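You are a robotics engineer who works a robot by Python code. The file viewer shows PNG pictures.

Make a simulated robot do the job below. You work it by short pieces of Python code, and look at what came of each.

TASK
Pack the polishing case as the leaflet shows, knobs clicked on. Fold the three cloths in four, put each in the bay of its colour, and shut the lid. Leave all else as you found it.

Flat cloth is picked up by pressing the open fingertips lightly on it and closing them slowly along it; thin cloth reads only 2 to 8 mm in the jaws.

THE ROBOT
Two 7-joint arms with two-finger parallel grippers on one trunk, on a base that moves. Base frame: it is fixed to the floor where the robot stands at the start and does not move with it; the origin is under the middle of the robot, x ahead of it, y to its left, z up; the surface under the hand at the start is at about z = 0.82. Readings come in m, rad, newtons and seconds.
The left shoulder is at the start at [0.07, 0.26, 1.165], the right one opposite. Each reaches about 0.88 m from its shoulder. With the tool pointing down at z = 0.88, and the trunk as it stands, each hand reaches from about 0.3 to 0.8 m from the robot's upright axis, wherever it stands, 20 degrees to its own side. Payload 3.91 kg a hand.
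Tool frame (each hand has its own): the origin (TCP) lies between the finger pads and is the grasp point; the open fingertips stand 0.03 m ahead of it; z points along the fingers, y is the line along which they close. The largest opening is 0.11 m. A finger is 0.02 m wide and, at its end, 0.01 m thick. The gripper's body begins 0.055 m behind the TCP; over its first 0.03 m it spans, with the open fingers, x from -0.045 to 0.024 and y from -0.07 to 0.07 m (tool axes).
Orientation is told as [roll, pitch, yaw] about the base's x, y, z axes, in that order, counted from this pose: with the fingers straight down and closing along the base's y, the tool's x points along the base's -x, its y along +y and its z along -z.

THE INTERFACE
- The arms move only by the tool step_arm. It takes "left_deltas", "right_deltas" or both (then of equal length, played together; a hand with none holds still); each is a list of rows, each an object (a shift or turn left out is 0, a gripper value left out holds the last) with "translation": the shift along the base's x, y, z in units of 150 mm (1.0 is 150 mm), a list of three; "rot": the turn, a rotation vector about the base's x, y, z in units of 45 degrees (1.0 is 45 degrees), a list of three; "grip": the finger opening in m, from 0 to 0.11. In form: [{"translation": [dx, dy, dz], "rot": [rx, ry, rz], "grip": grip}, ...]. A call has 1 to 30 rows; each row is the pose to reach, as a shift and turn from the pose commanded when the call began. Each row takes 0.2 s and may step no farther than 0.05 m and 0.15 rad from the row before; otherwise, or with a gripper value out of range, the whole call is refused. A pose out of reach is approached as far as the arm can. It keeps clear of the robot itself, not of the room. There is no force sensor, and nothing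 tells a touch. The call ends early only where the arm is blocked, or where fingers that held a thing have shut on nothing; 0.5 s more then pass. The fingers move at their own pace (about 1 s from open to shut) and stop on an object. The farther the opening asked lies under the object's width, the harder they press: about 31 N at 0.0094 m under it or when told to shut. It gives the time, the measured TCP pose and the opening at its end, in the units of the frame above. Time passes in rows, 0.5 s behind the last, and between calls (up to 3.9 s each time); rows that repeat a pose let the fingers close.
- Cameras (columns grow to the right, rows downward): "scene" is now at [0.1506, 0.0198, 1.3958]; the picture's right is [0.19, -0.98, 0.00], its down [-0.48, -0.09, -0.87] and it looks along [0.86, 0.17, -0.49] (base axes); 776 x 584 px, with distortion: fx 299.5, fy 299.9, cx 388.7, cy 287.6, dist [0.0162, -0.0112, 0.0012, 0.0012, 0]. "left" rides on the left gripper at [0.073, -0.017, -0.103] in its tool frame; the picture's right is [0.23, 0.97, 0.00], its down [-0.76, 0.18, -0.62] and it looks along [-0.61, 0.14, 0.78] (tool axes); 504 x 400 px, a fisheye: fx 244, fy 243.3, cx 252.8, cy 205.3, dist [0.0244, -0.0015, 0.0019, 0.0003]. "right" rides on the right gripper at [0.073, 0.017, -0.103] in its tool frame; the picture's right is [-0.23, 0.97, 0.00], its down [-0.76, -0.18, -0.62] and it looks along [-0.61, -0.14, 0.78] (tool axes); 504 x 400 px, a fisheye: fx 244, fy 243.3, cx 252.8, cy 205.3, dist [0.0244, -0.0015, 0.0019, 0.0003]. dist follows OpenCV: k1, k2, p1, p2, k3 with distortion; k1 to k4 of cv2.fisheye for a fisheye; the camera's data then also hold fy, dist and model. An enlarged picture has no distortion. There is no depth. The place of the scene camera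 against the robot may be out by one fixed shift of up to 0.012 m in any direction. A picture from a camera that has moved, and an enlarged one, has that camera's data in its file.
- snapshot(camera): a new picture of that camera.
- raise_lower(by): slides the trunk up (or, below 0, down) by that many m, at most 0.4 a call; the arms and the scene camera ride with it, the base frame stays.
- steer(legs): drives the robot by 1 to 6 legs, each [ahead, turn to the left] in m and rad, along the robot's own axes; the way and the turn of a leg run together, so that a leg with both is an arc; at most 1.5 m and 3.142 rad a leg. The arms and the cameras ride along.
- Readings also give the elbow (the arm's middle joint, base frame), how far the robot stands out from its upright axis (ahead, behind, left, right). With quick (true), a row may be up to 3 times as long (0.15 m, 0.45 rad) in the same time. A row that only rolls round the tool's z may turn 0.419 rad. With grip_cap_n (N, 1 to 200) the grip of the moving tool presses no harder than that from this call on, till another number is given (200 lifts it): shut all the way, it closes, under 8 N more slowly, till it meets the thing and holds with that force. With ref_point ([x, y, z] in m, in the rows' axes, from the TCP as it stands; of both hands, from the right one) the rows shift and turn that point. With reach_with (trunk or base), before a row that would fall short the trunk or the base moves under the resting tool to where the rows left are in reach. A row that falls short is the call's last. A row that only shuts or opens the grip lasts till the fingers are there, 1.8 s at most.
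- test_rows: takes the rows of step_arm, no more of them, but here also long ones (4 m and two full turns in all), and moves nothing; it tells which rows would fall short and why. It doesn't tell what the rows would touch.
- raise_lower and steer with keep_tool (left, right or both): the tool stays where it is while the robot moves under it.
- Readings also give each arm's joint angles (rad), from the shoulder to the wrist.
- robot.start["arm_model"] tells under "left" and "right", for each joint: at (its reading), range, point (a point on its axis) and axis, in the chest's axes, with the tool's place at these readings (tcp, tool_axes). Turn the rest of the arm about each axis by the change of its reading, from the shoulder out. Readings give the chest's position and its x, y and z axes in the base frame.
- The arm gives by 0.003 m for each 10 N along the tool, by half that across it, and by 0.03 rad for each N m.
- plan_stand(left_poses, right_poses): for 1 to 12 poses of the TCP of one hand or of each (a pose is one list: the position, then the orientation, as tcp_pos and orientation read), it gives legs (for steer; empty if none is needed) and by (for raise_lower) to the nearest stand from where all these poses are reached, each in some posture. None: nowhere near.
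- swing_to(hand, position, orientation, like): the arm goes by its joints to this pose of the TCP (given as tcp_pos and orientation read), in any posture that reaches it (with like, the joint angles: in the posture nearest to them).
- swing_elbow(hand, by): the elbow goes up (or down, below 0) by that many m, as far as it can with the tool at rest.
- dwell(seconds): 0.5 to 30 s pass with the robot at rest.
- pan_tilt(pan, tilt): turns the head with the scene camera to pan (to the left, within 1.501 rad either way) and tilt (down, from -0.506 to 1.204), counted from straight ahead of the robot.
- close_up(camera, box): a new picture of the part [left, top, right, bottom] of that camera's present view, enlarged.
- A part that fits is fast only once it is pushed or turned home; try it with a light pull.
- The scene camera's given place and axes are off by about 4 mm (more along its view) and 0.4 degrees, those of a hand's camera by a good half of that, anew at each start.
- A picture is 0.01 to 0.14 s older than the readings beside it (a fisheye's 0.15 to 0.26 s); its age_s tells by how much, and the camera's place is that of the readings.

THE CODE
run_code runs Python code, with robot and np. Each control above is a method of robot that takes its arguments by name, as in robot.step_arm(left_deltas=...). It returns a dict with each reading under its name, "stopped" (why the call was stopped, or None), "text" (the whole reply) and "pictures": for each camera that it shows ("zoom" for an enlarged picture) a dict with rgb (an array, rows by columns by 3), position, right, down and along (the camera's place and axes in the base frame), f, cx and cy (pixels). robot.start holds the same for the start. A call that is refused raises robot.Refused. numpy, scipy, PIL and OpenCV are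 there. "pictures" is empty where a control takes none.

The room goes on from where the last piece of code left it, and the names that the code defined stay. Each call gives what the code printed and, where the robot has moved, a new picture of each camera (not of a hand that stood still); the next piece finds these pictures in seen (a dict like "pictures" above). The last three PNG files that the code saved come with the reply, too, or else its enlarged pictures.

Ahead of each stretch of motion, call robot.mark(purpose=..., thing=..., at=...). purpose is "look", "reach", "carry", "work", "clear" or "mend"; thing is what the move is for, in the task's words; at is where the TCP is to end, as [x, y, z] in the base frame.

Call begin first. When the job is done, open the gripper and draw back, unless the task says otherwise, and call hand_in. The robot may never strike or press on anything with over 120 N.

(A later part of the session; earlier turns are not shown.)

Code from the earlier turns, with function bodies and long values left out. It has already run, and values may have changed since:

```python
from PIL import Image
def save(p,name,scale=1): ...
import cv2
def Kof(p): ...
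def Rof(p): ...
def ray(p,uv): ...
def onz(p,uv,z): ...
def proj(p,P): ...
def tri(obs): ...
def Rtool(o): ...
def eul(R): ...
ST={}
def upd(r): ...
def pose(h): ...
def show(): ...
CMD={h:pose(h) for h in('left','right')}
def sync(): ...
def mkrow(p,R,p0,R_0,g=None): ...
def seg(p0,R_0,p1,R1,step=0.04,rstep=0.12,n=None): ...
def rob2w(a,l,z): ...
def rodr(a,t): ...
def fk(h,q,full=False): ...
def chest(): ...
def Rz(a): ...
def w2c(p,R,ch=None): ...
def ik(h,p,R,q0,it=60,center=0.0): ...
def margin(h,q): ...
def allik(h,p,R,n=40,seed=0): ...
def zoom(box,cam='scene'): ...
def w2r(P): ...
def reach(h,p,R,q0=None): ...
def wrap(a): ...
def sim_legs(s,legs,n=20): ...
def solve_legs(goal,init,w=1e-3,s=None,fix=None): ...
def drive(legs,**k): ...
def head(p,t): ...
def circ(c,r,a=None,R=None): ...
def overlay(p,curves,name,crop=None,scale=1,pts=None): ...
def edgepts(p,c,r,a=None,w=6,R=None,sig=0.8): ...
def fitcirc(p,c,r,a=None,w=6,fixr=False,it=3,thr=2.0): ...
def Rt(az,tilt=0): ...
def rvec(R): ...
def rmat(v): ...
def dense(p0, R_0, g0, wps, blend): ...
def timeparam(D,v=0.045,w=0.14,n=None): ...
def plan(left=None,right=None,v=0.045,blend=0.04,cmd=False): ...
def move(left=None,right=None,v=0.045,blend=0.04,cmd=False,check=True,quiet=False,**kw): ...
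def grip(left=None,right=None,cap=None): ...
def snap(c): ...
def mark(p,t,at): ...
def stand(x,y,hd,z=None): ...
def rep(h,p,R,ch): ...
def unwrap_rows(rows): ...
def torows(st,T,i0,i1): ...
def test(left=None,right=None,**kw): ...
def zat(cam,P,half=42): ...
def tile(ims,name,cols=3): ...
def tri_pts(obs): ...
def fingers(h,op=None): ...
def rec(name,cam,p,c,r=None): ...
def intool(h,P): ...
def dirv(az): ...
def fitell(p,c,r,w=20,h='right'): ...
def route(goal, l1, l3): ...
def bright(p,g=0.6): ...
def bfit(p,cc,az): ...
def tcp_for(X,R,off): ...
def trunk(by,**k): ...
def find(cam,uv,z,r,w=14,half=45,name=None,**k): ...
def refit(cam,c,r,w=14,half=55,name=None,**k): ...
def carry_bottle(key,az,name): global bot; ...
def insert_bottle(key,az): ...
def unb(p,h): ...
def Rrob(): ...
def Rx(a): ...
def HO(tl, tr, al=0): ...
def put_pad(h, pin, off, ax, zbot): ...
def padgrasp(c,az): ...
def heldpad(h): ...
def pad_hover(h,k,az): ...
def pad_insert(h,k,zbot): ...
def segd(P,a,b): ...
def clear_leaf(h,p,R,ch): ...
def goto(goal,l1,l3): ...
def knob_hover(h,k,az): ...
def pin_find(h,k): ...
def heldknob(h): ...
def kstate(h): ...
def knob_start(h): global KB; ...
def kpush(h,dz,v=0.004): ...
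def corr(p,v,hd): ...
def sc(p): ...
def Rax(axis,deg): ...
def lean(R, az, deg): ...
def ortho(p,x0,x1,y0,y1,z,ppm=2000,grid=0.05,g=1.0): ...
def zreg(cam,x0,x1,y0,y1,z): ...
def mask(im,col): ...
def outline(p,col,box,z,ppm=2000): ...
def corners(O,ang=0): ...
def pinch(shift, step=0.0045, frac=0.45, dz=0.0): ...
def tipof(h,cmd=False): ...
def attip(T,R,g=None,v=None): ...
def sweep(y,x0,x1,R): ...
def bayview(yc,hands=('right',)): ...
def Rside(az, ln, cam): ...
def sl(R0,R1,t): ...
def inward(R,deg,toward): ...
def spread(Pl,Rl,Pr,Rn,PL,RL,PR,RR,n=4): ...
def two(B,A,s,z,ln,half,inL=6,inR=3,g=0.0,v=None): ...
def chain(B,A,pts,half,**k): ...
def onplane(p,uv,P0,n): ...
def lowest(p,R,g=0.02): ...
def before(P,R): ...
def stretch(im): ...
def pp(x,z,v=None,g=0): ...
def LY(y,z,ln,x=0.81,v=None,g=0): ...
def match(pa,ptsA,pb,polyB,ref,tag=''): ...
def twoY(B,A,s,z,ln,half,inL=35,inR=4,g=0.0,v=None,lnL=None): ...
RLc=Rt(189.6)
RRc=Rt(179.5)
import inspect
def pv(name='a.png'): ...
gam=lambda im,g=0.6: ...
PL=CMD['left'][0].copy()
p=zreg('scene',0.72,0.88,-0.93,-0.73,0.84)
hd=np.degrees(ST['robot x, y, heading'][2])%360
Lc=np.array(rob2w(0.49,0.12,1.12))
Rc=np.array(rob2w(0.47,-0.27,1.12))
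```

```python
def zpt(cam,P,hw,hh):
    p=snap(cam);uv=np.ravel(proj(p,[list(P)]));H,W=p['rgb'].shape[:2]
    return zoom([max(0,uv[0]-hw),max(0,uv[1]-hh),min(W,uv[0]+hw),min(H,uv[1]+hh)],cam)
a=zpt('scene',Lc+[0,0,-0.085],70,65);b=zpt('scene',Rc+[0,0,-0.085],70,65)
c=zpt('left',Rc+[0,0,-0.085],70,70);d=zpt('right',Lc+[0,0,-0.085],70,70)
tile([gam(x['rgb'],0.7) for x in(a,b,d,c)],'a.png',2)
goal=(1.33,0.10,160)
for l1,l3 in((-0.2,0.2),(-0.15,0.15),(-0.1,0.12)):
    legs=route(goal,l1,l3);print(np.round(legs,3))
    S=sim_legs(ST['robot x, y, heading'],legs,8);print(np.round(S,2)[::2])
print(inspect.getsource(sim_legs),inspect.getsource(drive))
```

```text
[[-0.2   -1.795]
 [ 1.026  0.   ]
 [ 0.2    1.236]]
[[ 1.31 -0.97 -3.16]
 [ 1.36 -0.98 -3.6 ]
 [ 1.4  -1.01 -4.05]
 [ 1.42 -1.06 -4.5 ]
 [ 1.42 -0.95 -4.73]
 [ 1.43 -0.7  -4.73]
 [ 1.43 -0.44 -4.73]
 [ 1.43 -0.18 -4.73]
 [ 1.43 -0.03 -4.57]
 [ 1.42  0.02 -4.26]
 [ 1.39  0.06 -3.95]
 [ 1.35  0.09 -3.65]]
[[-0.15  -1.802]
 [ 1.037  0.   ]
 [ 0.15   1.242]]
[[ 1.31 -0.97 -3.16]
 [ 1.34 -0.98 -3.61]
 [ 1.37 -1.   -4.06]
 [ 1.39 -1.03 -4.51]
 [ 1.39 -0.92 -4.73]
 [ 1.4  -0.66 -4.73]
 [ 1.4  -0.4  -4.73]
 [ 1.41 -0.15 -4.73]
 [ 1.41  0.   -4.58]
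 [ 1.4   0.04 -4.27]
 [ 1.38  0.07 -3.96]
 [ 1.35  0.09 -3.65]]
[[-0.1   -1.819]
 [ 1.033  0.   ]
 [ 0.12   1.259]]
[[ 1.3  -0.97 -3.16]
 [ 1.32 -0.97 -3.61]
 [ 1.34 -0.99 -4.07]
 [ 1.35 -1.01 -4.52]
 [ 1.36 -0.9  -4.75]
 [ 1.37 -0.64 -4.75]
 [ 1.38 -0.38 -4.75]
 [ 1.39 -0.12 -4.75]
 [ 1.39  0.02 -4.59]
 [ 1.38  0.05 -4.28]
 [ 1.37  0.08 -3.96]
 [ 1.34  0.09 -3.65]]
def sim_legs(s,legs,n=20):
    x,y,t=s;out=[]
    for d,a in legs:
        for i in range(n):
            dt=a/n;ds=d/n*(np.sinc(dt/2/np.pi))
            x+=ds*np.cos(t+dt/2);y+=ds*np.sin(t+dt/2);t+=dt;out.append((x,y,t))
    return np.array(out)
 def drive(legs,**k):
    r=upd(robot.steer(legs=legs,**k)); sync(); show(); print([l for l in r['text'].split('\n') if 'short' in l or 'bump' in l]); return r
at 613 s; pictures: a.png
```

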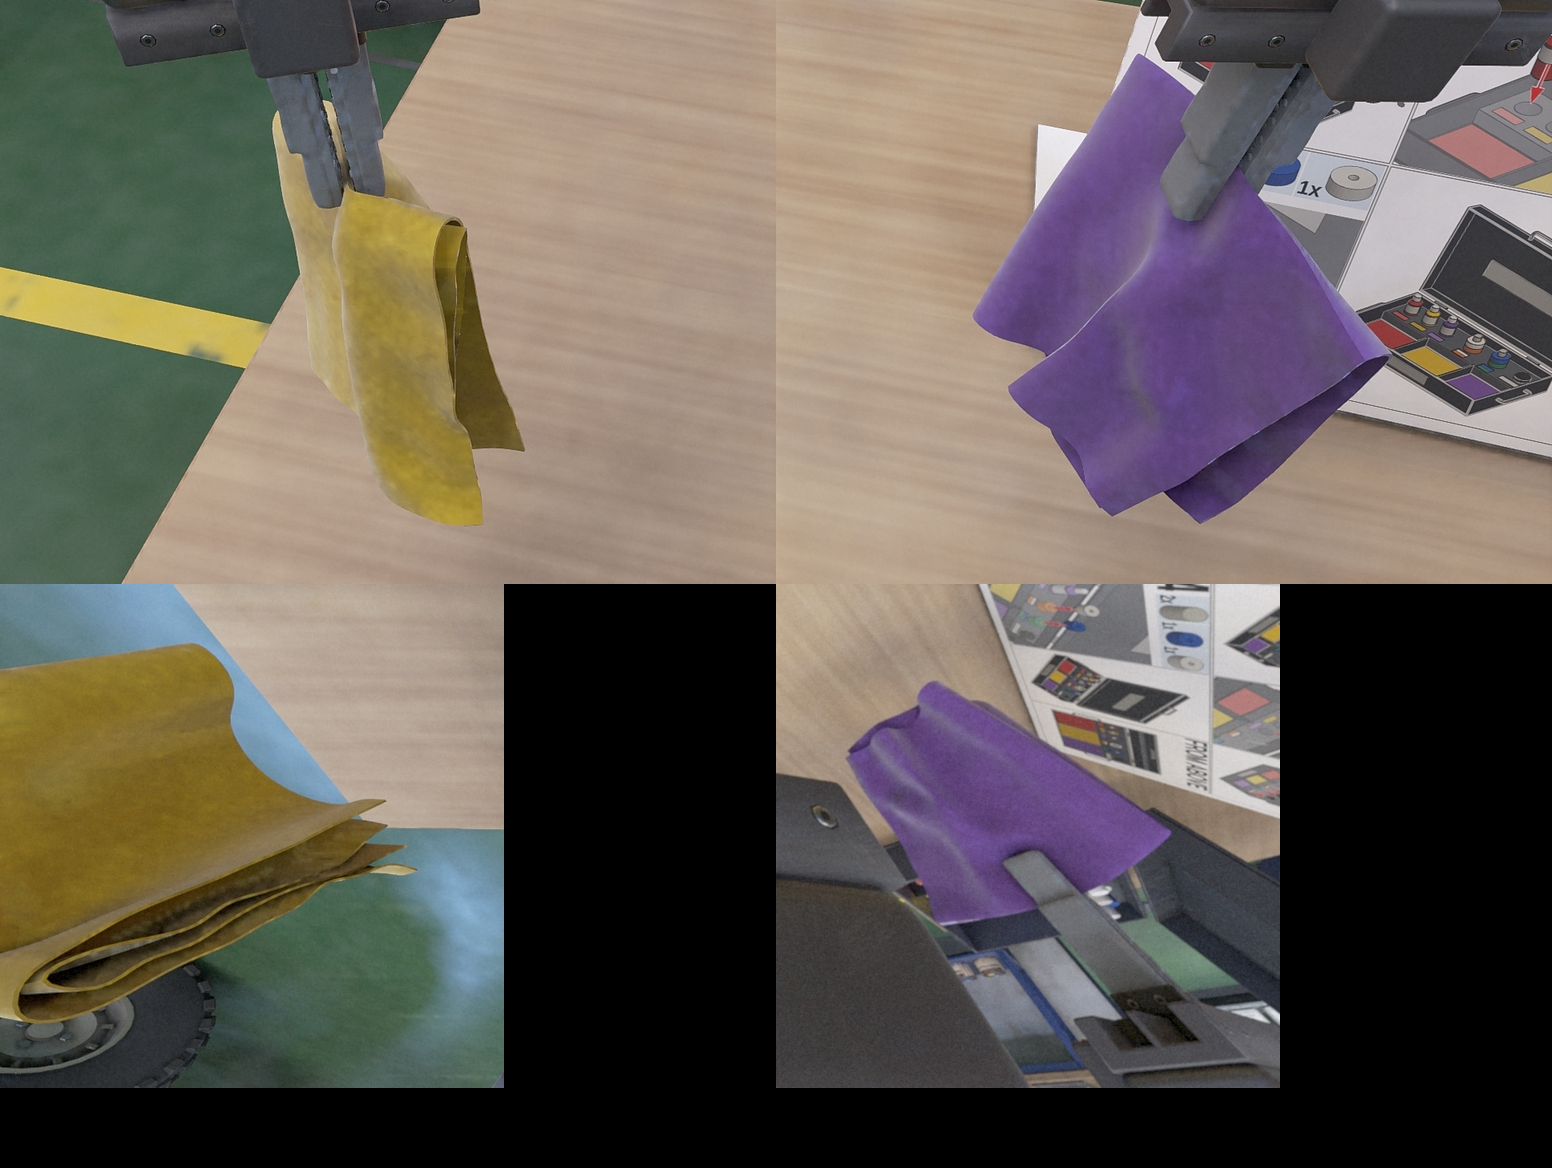

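```python
mark('carry','yellow and purple cloths',[0.83,0.155,1.12])
goto((1.33,0.10,160),-0.2,0.2)
print(ST['left_opening'],ST['right_opening'])
```

```text
left [1.3164, -0.5915, 1.1201] [0.0, -0.003, -1.335] 0.0036 [2.119, 0.272, -1.929, 1.855, -1.229, 0.452, 0.25] [1.097, -0.684, 1.437]
right [1.7052, -0.6197, 1.1198] [-0.003, 0.003, -1.597] 0.003 [2.231, 0.649, -2.087, 2.049, -1.248, 0.41, -0.232] [1.897, -0.764, 1.435]
base [1.4207, -1.0854, 1.546] chest [1.4223, -1.0836, 1.252] t 617.5 stopped None
['cut short: leg 1']
[[1.031451269818118, 0.01779984366181892], [0.2, 1.228726959529896]]
left [0.813, 0.1664, 1.1208] [-0.002, -0.002, -0.068] 0.0036 [2.119, 0.272, -1.927, 1.854, -1.232, 0.452, 0.253] [0.833, -0.071, 1.437]
right [0.9577, 0.5285, 1.12] [-0.005, 0.005, -0.33] 0.003 [2.231, 0.649, -2.087, 2.049, -1.25, 0.41, -0.239] [1.152, 0.667, 1.435]
base [1.3096, 0.118, 2.813] chest [1.3139, 0.1179, 1.252] t 626.2 stopped None
[]
0.0036 0.003
at 626 s; pictures: scene, right, left
```

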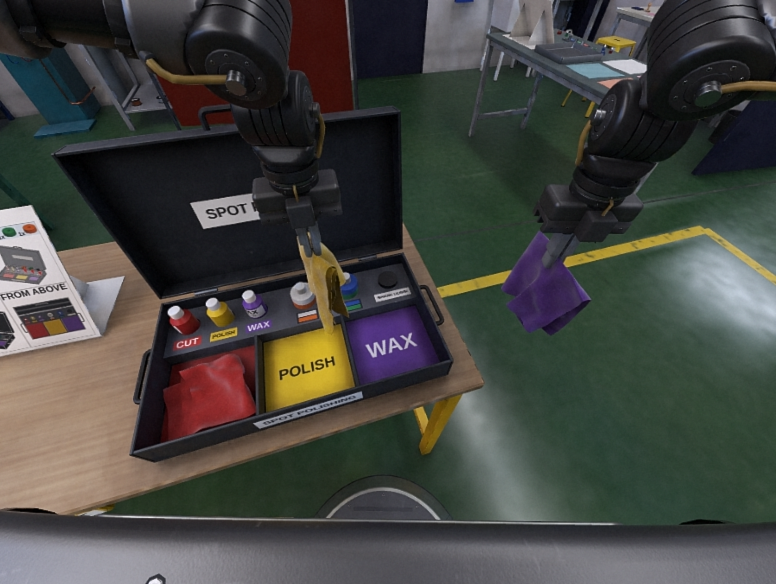

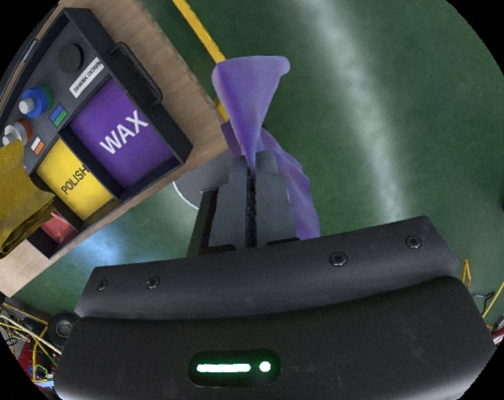

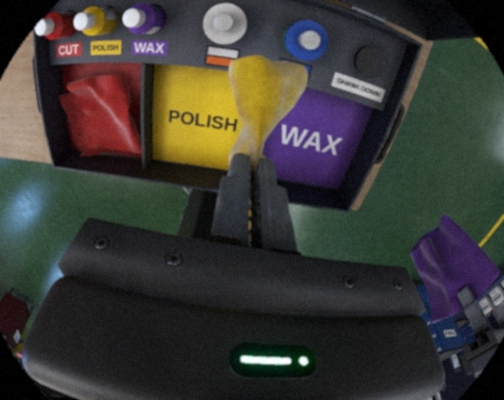

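```python
print(ST.get('text'))
print(sim_legs([1.2874,-0.9697,-2.931],[[-0.2,-1.795]],1))
p=zreg('scene',0.66,1.0,-0.22,0.40,0.84)
a=ortho(p,0.74,1.02,-0.24,0.42,0.857,1800,0.02,0.6)
q=unb(snap('left'),'left');b=ortho(q,0.74,1.02,-0.24,0.42,0.857,1800,0.02,0.6)
tile([a,b],'a.png',1)
```

```text
t: 626.2
left_tcp_pos: [0.813, 0.1664, 1.1208]
left_orientation: [-0.002, -0.002, -0.068]
left_opening: 0.0036
left_joint angles: [2.119, 0.272, -1.927, 1.854, -1.232, 0.452, 0.253]
left_elbow: [0.833, -0.071, 1.437]
right_tcp_pos: [0.9577, 0.5285, 1.12]
right_orientation: [-0.005, 0.005, -0.33]
right_opening: 0.003
right_joint angles: [2.231, 0.649, -2.087, 2.049, -1.25, 0.41, -0.239]
right_elbow: [1.152, 0.667, 1.435]
trunk travel left (down, up): [-0.762, 0.178]
robot x, y, heading: [1.3096, 0.118, 2.813]
stands out: [0.58, 0.28, 0.4, 0.55]
chest position: [1.3139, 0.1179, 1.252]
chest axes: [[-0.9463, 0.3234, 0.0003], [-0.3234, -0.9463, 0.0007], [0.0005, 0.0006, 1.0]]
head pan, tilt: [0.0, 0.899]
[[ 1.4221 -1.0802 -4.726 ]]
at 629 s; pictures: a.png
```

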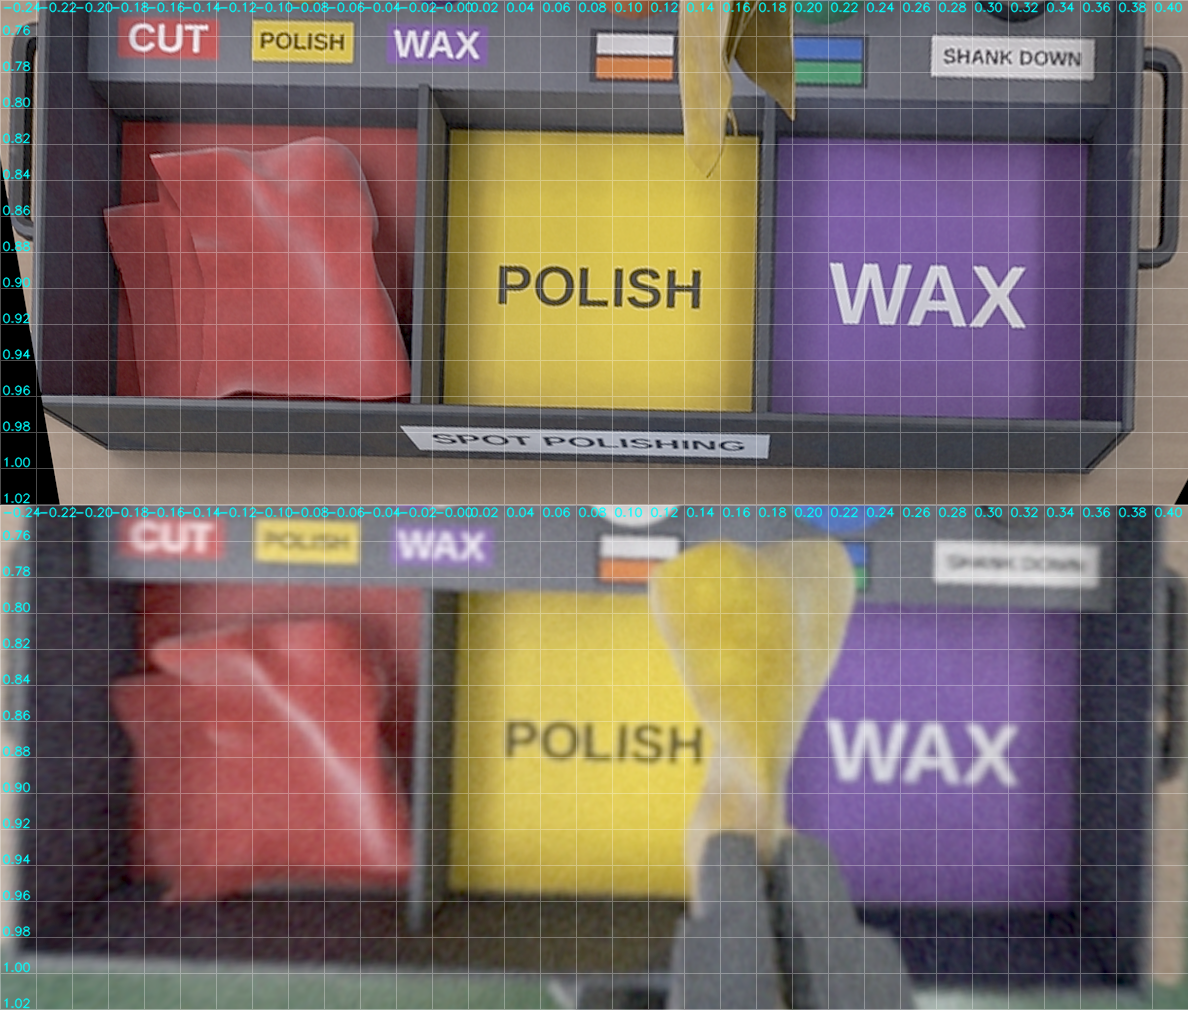

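```python
RB=Rt(178.4)
def LB(y,z,ln,x,v=None,g=0.0):   # tips at (x,y,z), fingers pointing back toward +y by ln degrees
    return attip([x+0.028*(y-0.09)*1.0,y,z],lean(RB,88.4,ln),g,v)
xY=0.882
pY=[LB(0.265,1.03,0,xY,0.03),LB(0.255,0.965,3,xY,0.02),LB(0.20,0.948,10,xY,0.015),LB(0.15,0.925,20,xY,0.015),LB(0.105,0.893,30,xY,0.012),LB(0.07,0.866,36,xY,0.01),LB(0.036,0.846,38,xY,0.008)]
print(test(left=pY))
ch=chest()
for P in pY: print(P[0].round(3),rep('left',P[0],P[1],ch),lowest(P[0],P[1],0.004))
```

```text
(32, 'every row is in reach')
[0.887 0.265 1.06 ] (array([ 2.06, -0.03, -1.98,  1.81, -1.05,  0.38,  0.57]), 0.37, 'elbow', array([0.86, 0.04, 1.42]), 'wrist', array([0.89, 0.26, 1.25])) (np.float64(1.115), np.float64(1.03))
[0.887 0.253 0.995] (array([ 1.89,  0.02, -1.99,  1.86, -1.04,  0.17,  0.56]), 0.42, 'elbow', array([0.83, 0.03, 1.36]), 'wrist', array([0.89, 0.24, 1.18])) (np.float64(1.0462), np.float64(0.9644))
[0.885 0.195 0.978] (array([ 1.82,  0.25, -1.97,  2.09, -1.01, -0.04,  0.53]), 0.42, 'elbow', array([ 0.8 , -0.05,  1.33]), 'wrist', array([0.88, 0.16, 1.16])) (np.float64(1.0196), np.float64(0.9459))
[0.883 0.14  0.953] (array([ 1.65,  0.54, -1.9 ,  2.25, -0.97, -0.26,  0.35]), 0.26, 'elbow', array([ 0.79, -0.16,  1.27]), 'wrist', array([0.88, 0.07, 1.13])) (np.float64(0.9809), np.float64(0.9209))
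[0.882 0.09  0.919] (array([ 1.39,  0.85, -1.78,  2.29, -0.83, -0.35, -0.03]), 0.22, 'elbow', array([ 0.83, -0.27,  1.2 ]), 'wrist', array([ 0.88, -0.01,  1.08])) (np.float64(0.9316), np.float64(0.887))
[0.881 0.052 0.89 ] (array([ 1.2 ,  1.03, -1.73,  2.25, -0.64, -0.3 , -0.34]), 0.26, 'elbow', array([ 0.87, -0.33,  1.17]), 'wrist', array([ 0.88, -0.06,  1.04])) (np.float64(0.8936), np.float64(0.8589))
[0.88  0.018 0.87 ] (array([ 1.11,  1.13, -1.73,  2.21, -0.54, -0.23, -0.52]), 0.31, 'elbow', array([ 0.9 , -0.36,  1.16]), 'wrist', array([ 0.88, -0.1 ,  1.02])) (np.float64(0.8699), np.float64(0.8386))
at 629 s; pictures: scene
```

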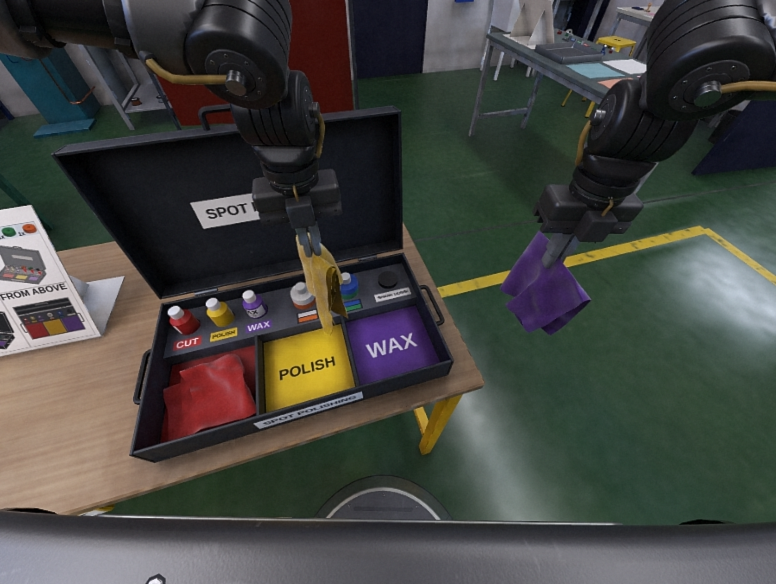

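```python
mark('carry','yellow cloth',list(pY[1][0]))
move(left=pY[:2],v=0.03,blend=0.02)
def yv(P,name='a.png',hand='right'):
    a=zpt('scene',P,75,65);b=zpt(hand,P,55,55)
    tile([gam(a['rgb'],0.7),gam(b['rgb'],0.7)],name,2)
yv([0.885,0.25,0.90])
```

```text
left 9 rows; at [0.8854 0.2528 0.9939] err mm [-1.2 -0.6 -1.1] rot [-0.003 -0.003 -0.   ] open 0.0036 q [1.85, 0.031, -1.934, 1.85, -1.114, 0.154, 0.541]
at 631 s; pictures: scene, left, a.png
```

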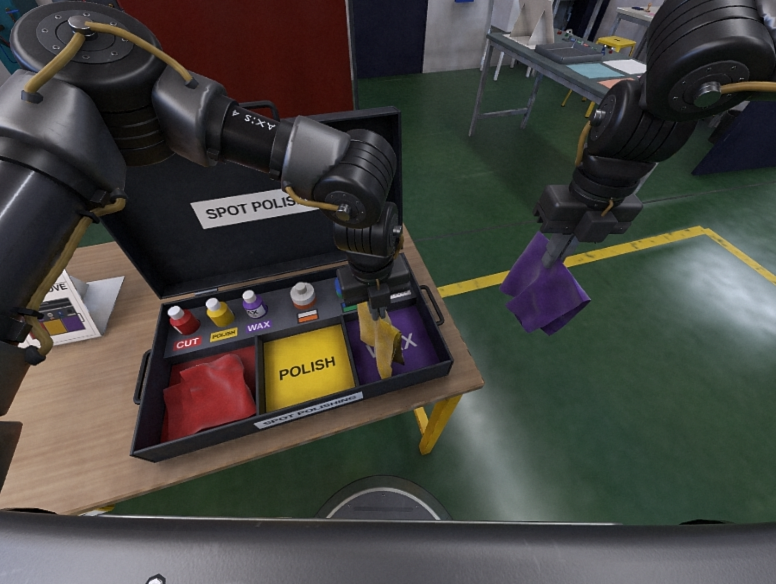

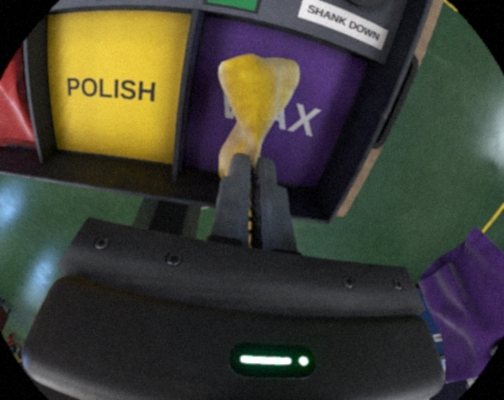

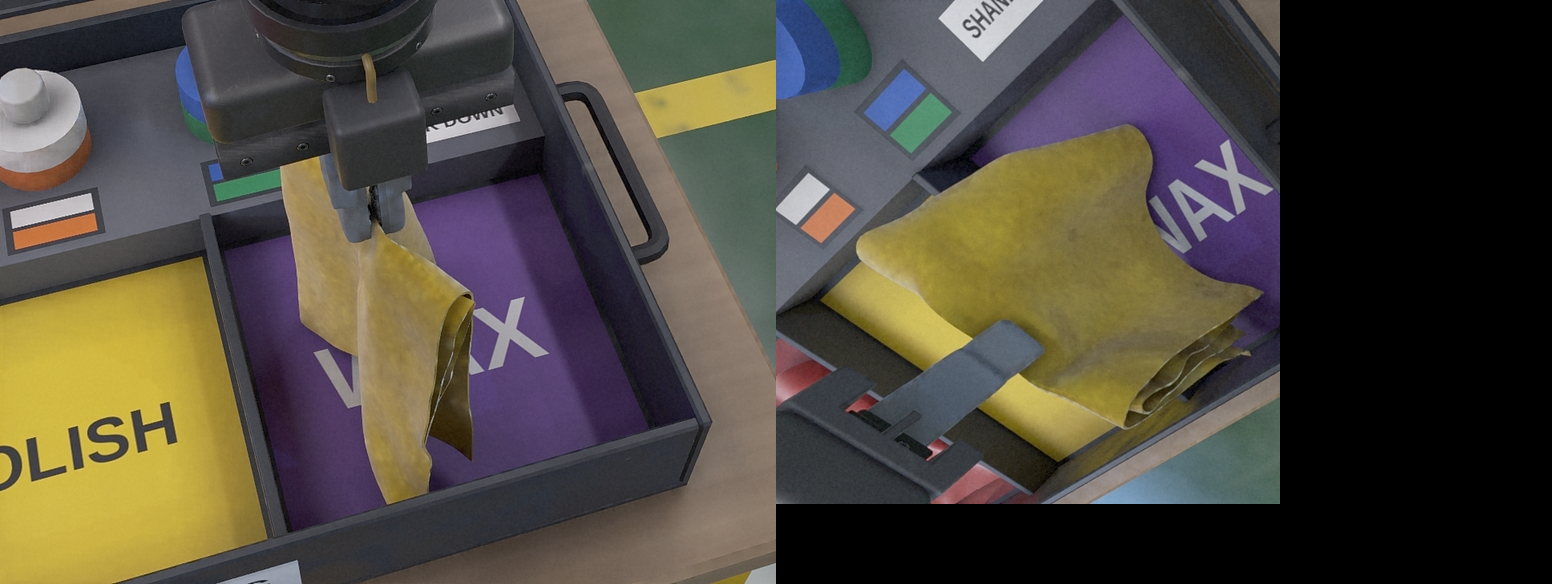

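```python
mark('work','yellow cloth',list(pY[-1][0]))
move(left=pY[2:5],v=0.015,blend=0.02)
yv([0.885,0.15,0.87])
```

```text
left 15 rows; at [0.8818 0.0901 0.9196] err mm [-0.2  0.1  0.6] rot [ 0.001  0.002 -0.   ] open 0.0035 q [1.524, 0.817, -1.986, 2.295, -0.688, -0.356, -0.028]
at 635 s; pictures: scene, left, a.png
```

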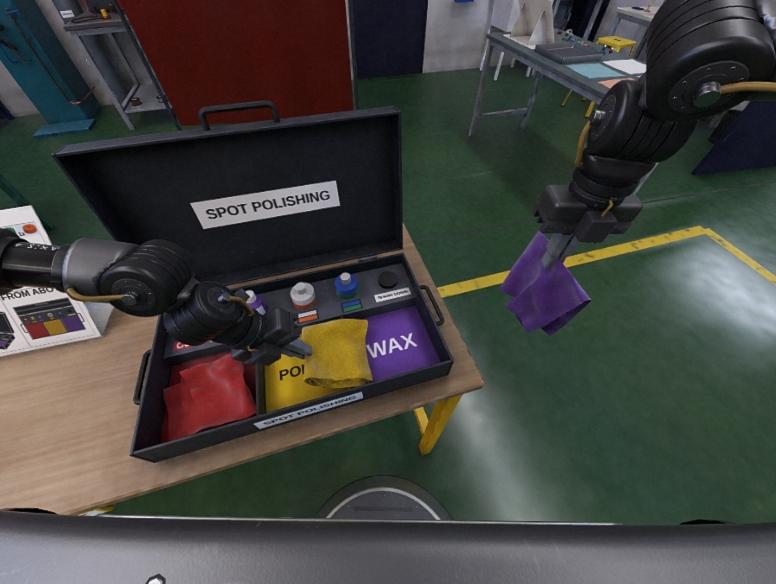

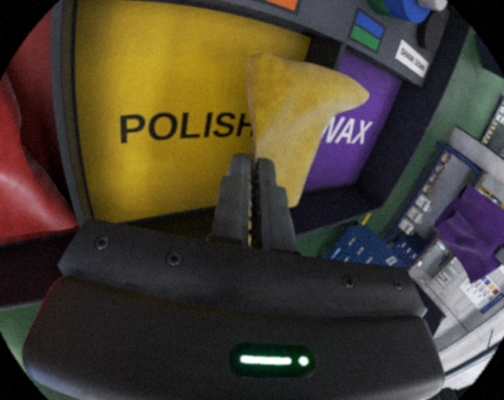

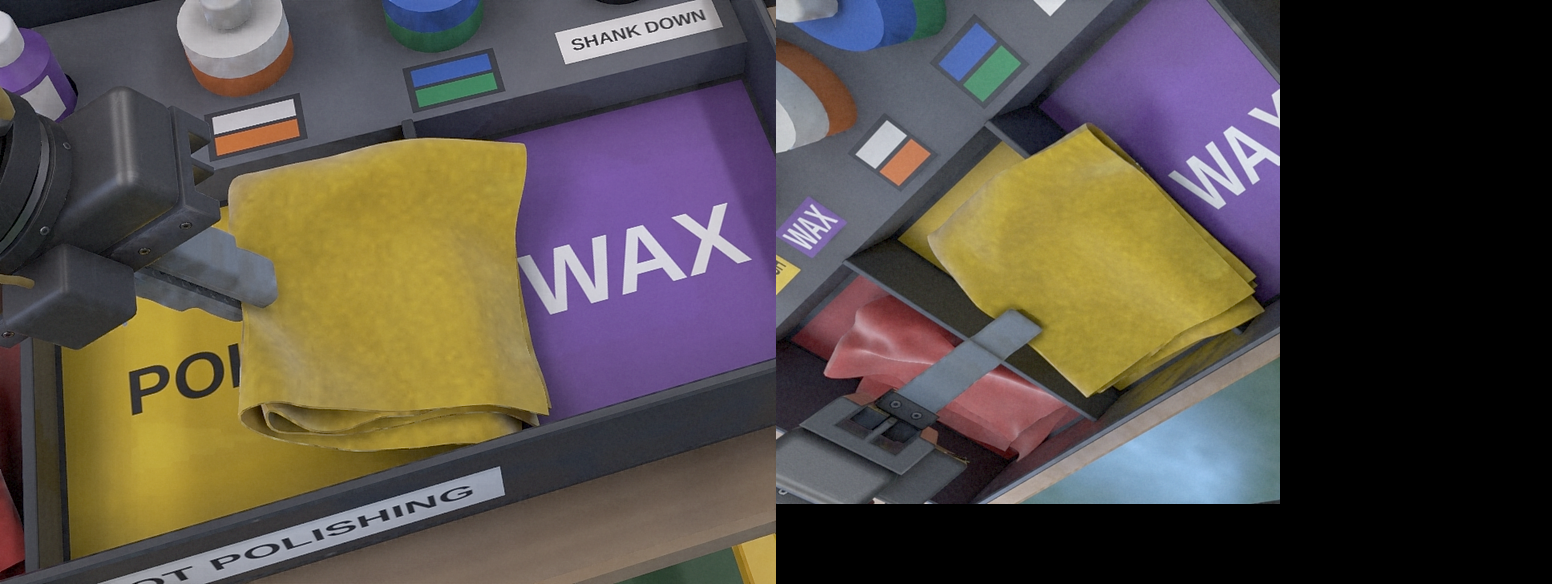

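```python
move(left=[LB(0.07,0.866,36,0.880,0.01),LB(0.036,0.847,38,0.879,0.008)],v=0.01,blend=0.02)
yv([0.885,0.10,0.85])
```

```text
left 11 rows; at [0.8775 0.0176 0.8709] err mm [0.5 0.1 0.3] rot [-0.003 -0.002 -0.   ] open 0.0035 q [1.318, 1.103, -2.019, 2.206, -0.41, -0.22, -0.497]
at 638 s; pictures: scene, left, a.png
```

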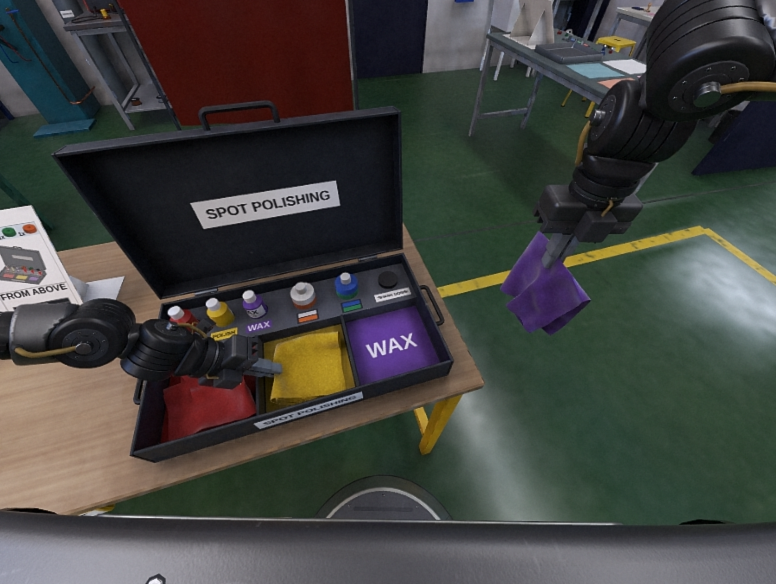

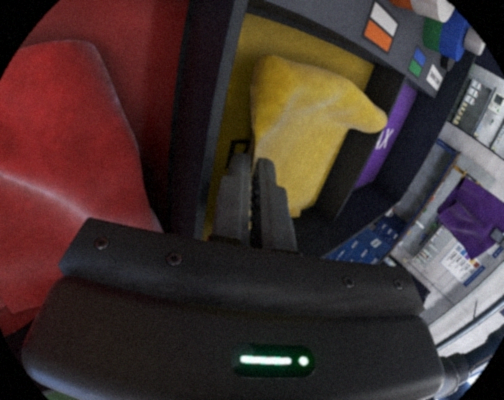

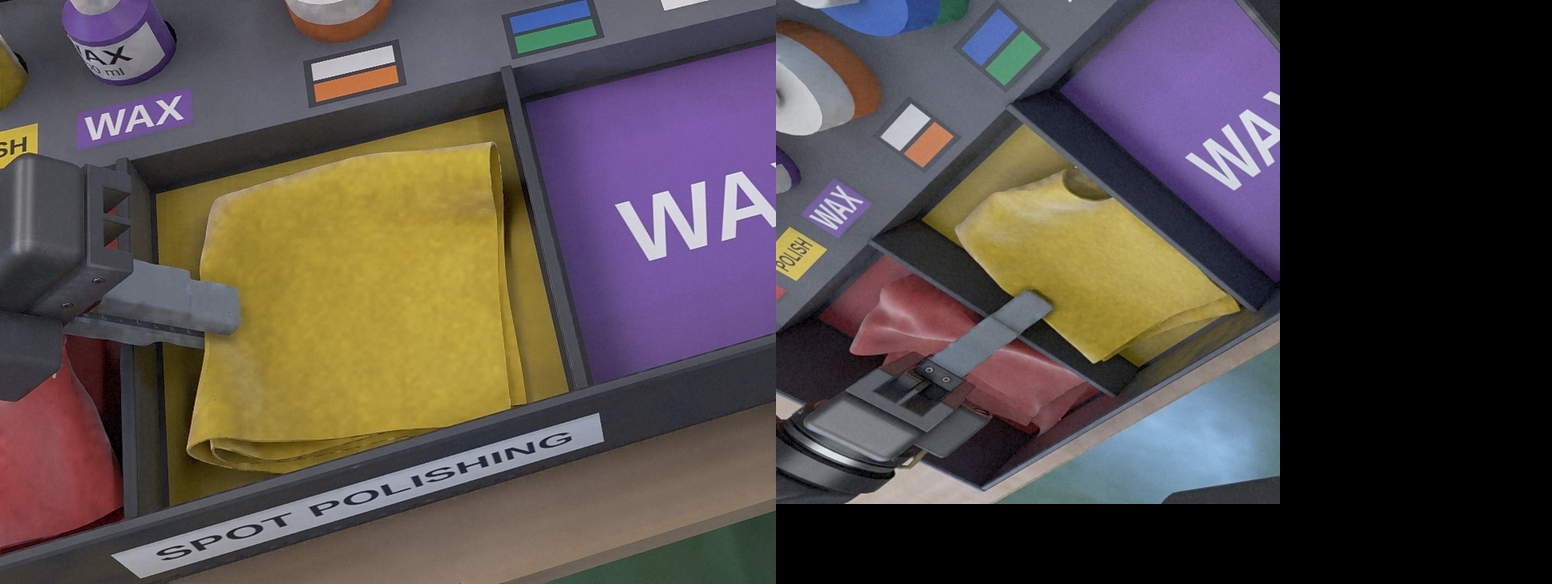

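```python
mark('clear','yellow cloth',[0.87,-0.06,1.02])
P0,R0y=CMD['left']
move(left=[(P0+[0,0.001,0.003],R0y,0.014,0.004)],v=0.004,quiet=True)
grip(left=0.014)
zt=R0y[:,2]
move(left=[(P0-0.03*zt+[0,0,0.004],R0y,0.016,0.012),(P0-0.07*zt+[0,0,0.03],R0y,0.02,0.03),(np.array([0.86,-0.07,1.04]),lean(RB,88.4,20),0.03,0.04)],v=0.03,blend=0.015)
a=zpt('scene',[0.885,0.09,0.84],75,65);b=zpt('scene',[0.56,0.09,1.22],60,45)
tile([gam(a['rgb'],0.7),gam(b['rgb'],0.6)],'a.png',2)
```

```text
left opening 0.0135 None
left 9 rows; at [ 0.8601 -0.0697  1.0403] err mm [0.1 0.3 0.3] rot [-0.004  0.    -0.   ] open 0.0285 q [1.941, 1.241, -1.855, 2.44, -1.176, 0.148, -0.037]
at 642 s; pictures: scene, left, a.png
```

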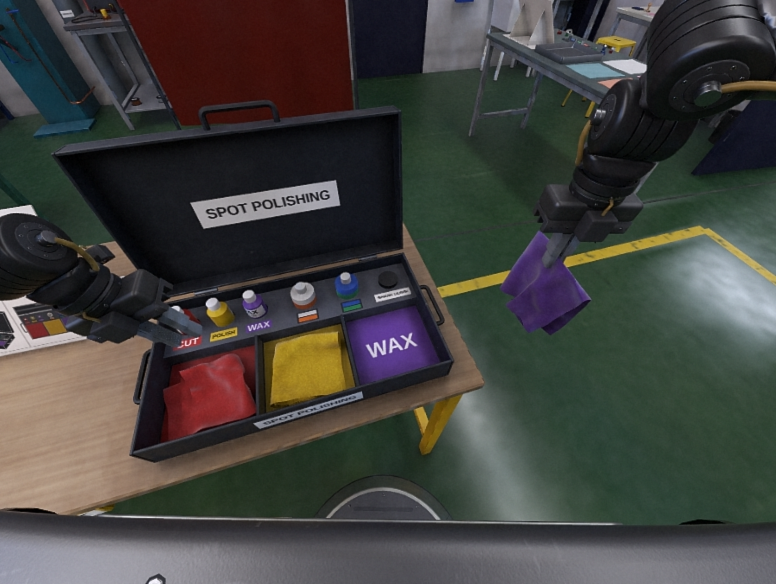

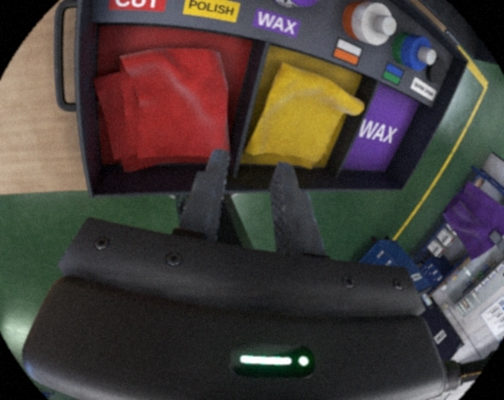

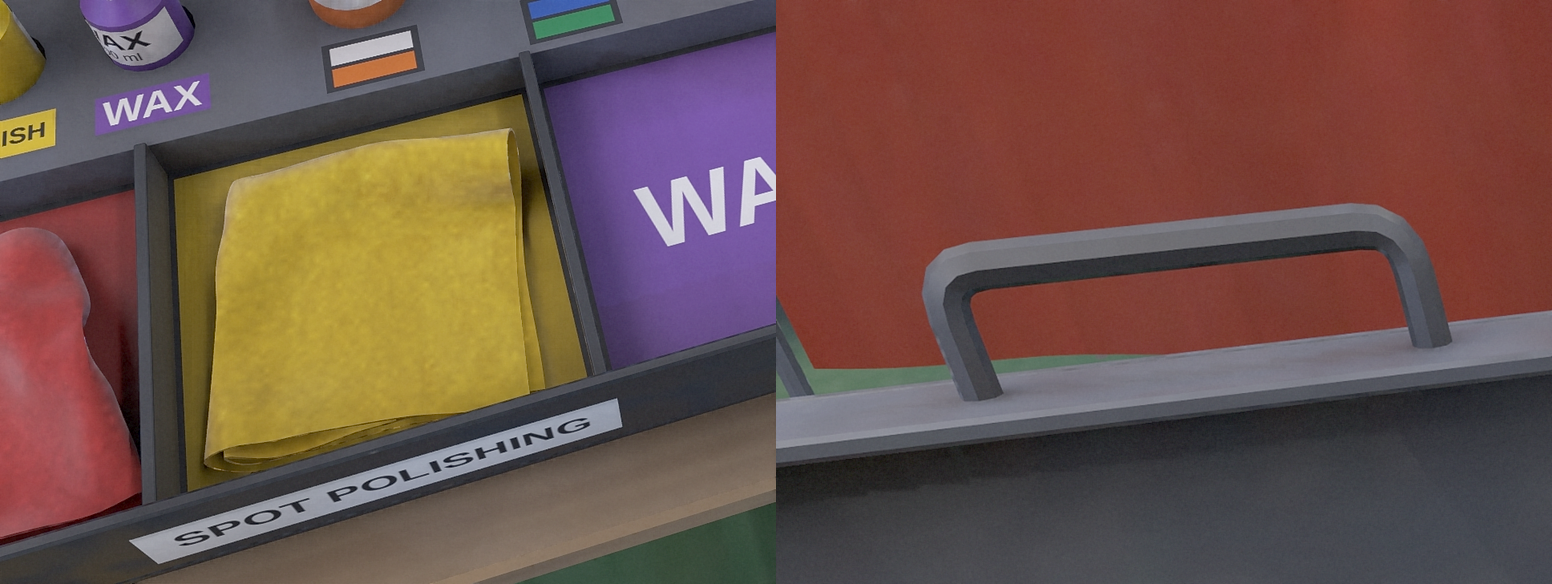

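```python
HB1=b;HS1=snap('scene')
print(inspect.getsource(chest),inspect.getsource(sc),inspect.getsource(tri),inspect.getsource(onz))
cs=[]
for u,v in((58,155),(398,112),(163,300),(402,252),(133,454),(451,362)):
    z=zoom([u-22,v-17,u+22,v+17],'scene');cs.append(z)
tile([cv2.resize(gam(z['rgb'],0.55),None,fx=1,fy=1) for z in cs],'a.png',2)
print([z['rgb'].shape for z in cs])
```

```text
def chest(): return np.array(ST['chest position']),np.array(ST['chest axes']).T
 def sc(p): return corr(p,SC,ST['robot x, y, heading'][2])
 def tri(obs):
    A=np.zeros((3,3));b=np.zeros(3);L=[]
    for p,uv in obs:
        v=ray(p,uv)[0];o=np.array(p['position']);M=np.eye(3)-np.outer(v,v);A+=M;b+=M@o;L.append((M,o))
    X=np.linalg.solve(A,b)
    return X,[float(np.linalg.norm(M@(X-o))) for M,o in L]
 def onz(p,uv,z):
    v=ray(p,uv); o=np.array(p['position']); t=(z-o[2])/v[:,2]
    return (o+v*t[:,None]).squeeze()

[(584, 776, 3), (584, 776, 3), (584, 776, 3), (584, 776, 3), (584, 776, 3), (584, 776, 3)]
at 642 s; pictures: a.png
```

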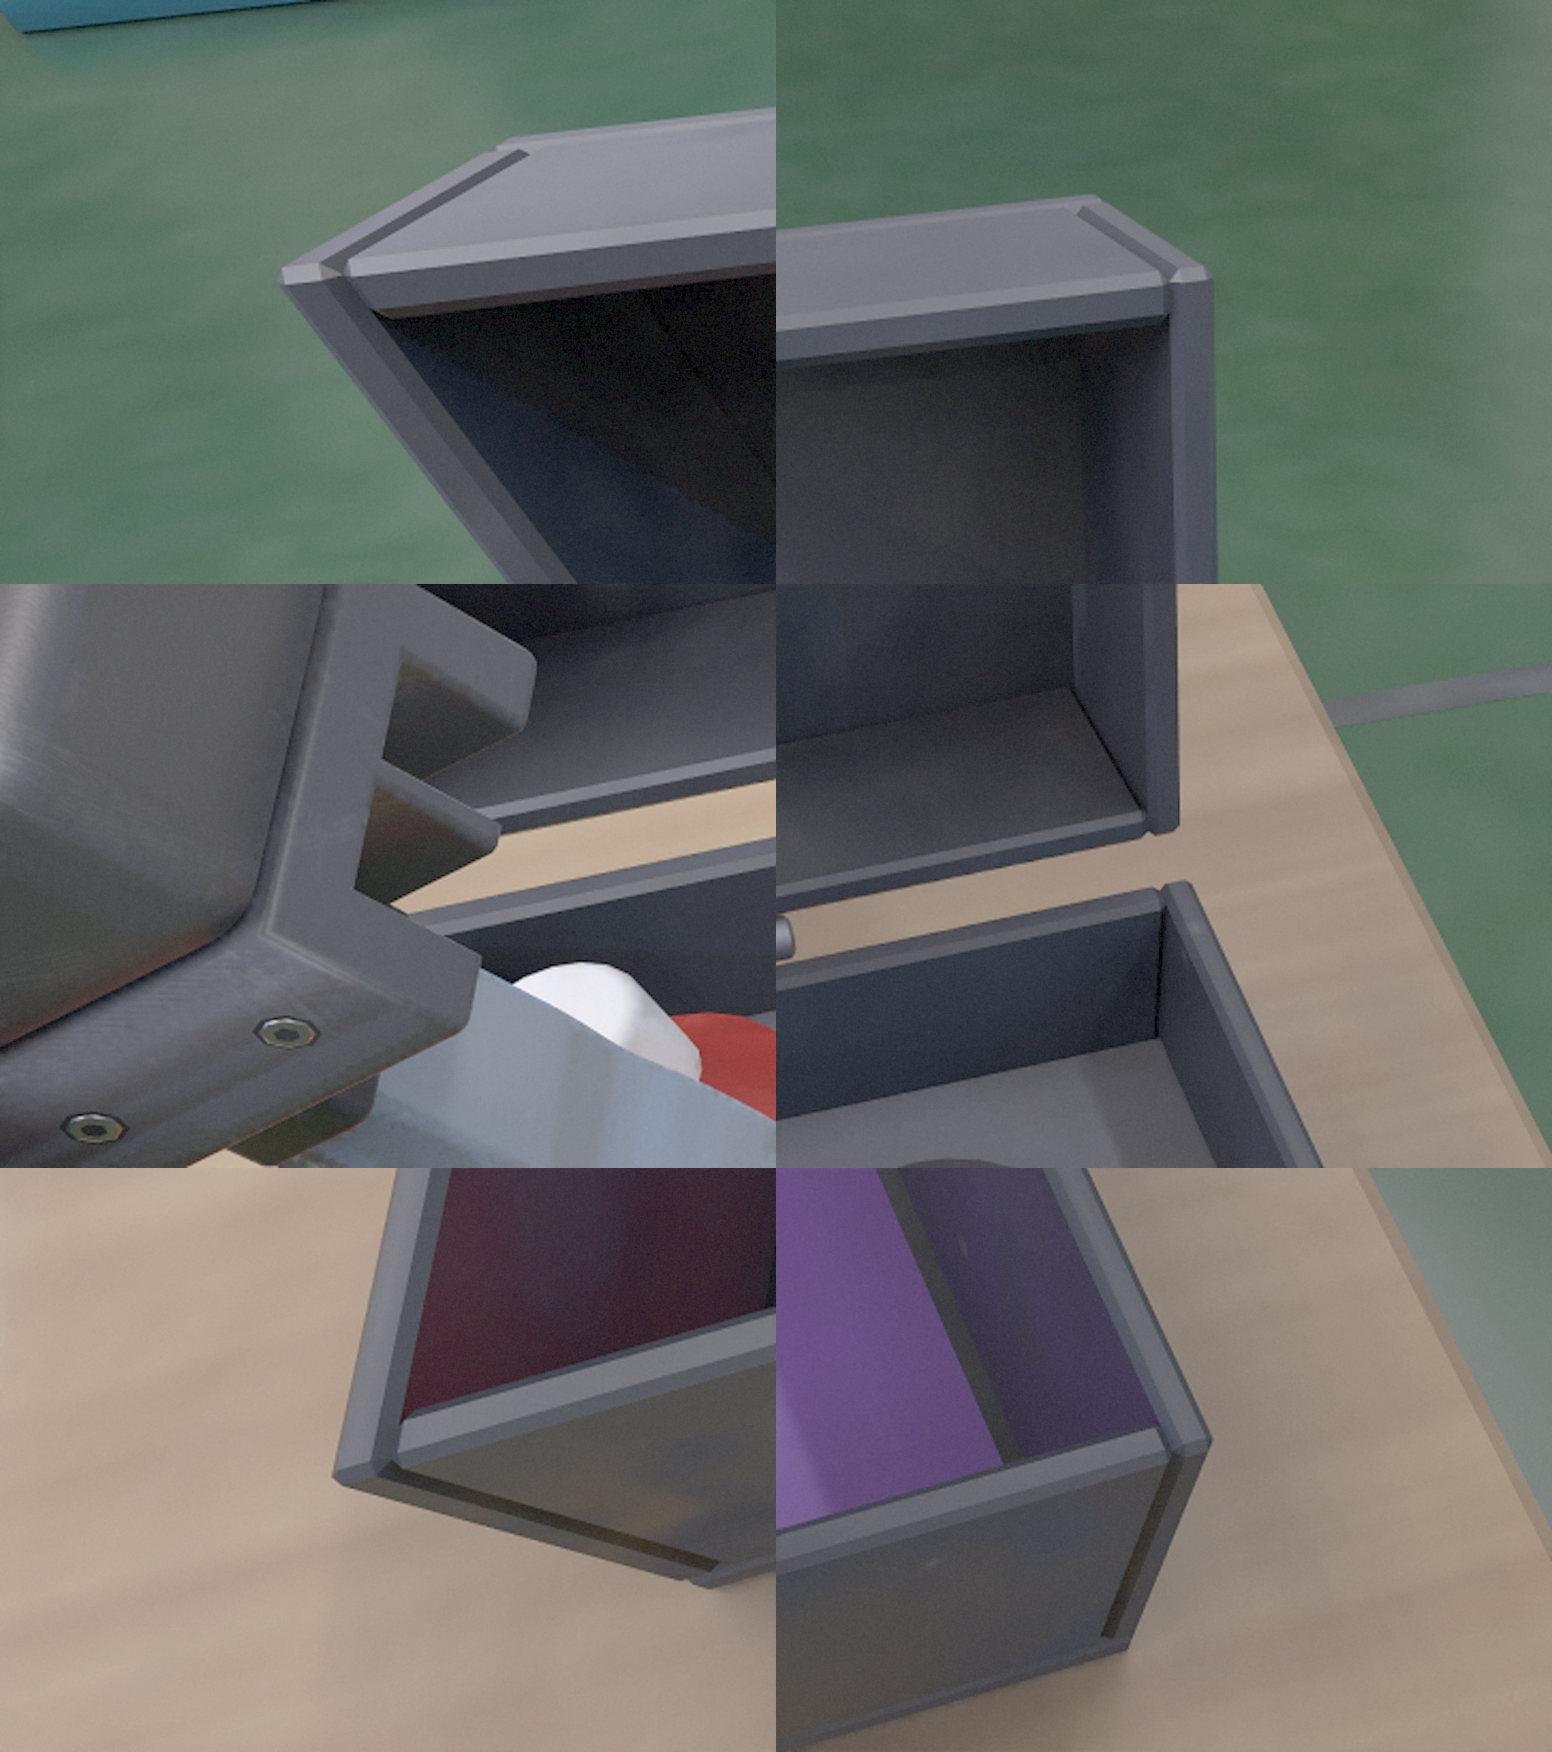

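```python
C=[sc(z) for z in cs];HB=sc(HB1)
FL=onz(C[4],[[360,304]],0.888);FR=onz(C[5],[[416,275]],0.888);BR=onz(C[3],[[402,302]],0.888)
print(FL,FR,BR,'bottoms',onz(C[4],[[705,417]],0.821),onz(C[5],[[349,482]],0.821))
ey=(FR-FL)/np.linalg.norm(FR-FL);ex=np.cross(ey,[0,0,1]);print(ey,ex,np.linalg.norm(FR-FL),(FR-BR)@ex,(FR-BR)@ey)
def onp(p,uv,P0,n):
    v=ray(p,[uv])[0];o=np.array(p['position']);return o+v*((P0-o)@n)/(v@n)
TL=onp(C[0],[305,272],FL,ey);TR=onp(C[1],[414,275],FR,ey);TLb=onp(C[0],[505,140],FL,ey);TRb=onp(C[1],[319,198],FR,ey);LBR=onp(C[3],[387,244],FR,ey)
print(TL,TR,TLb,TRb,LBR,np.linalg.norm(TR-LBR),np.degrees(np.arctan2((TR-LBR)[2],(TR-LBR)@ex)))
print('along ex from FR',[round(float((P-FR)@ex),4) for P in(TL,TR,TLb,TRb,LBR,BR)])
```

```text
[ 0.9764 -0.2004  0.888 ] [0.9899 0.3753 0.888 ] [0.6714 0.3844 0.888 ] bottoms [ 0.9765 -0.2022  0.821 ] [0.9915 0.3767 0.821 ]
[0.0235 0.9997 0.    ] [ 0.9997 -0.0235  0.    ] 0.5758403449720072 0.3186219314616778 -0.001628108052821096
[ 0.5979 -0.1915  1.2091] [0.6092 0.3842 1.2096] [ 0.5541 -0.1905  1.2028] [0.5683 0.3852 1.2043] [0.6665 0.3829 0.8981] 0.3167801041932064 100.41814895680965
along ex from FR [-0.3787, -0.3808, -0.4225, -0.4217, -0.3235, -0.3186]
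at 642 s; pictures: none, as the robot has not moved
```

```python
ez=np.array([0,0,1.]);ph0=np.radians(100.4)
er=np.cos(ph0)*ex+np.sin(ph0)*ez;en=-np.sin(ph0)*ex+np.cos(ph0)*ez
MID=(FL+FR)/2;HG=MID+ex*-0.3253;HG[2]=0.890
TM=(TL+TR)/2
f1=onp(HB,[206,395],TM+0.001*er,er);f2=onp(HB,[657,342],TM+0.001*er,er)
print('feet',f1,f2,[(round((f-HG)@er,4),round((f-HG)@en,4),round((f-HG)@ey,4)) for f in(f1,f2)])
for nn in(0.018,0.021):
    for uv_ in([400,247],[400,226],[400,268]):
        B=onp(HB,uv_,HG+nn*en,en);print(nn,B,round((B-HG)@er,4),round((B-HG)@ey,4))
def chp(x,y,deg,z=1.252): return (np.array([x,y,z])+0.004*np.array([np.cos(np.radians(deg+180)),np.sin(np.radians(deg+180)),0]),Rz(np.radians(deg)))
print(chest(),chp(1.3096,0.118,161.2))
```

```text
feet [0.5782 0.0361 1.206 ] [0.5786 0.1563 1.2055] [(np.float64(0.3249), np.float64(0.02), np.float64(-0.0608)), (np.float64(0.3249), np.float64(0.0224), np.float64(0.0593))]
0.018 [0.5762 0.0974 1.2357] 0.3548 0.0004
0.018 [0.5754 0.0992 1.2404] 0.3595 0.0021
0.018 [0.5771 0.0957 1.231 ] 0.35 -0.0013
0.021 [0.5734 0.0971 1.2347] 0.3544 0.0
0.021 [0.5725 0.0988 1.2394] 0.3591 0.0017
0.021 [0.5742 0.0954 1.23  ] 0.3496 -0.0017
(array([1.3132, 0.1172, 1.2518]), array([[-0.9463, -0.3233, -0.0001],
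       [ 0.3233, -0.9463,  0.    ],
       [-0.0001,  0.    ,  1.    ]])) (array([1.3134, 0.1167, 1.252 ]), array([[-0.9466, -0.3223,  0.    ],
       [ 0.3223, -0.9466,  0.    ],
       [ 0.    ,  0.    ,  1.    ]]))
at 642 s; pictures: none, as the robot has not moved
```

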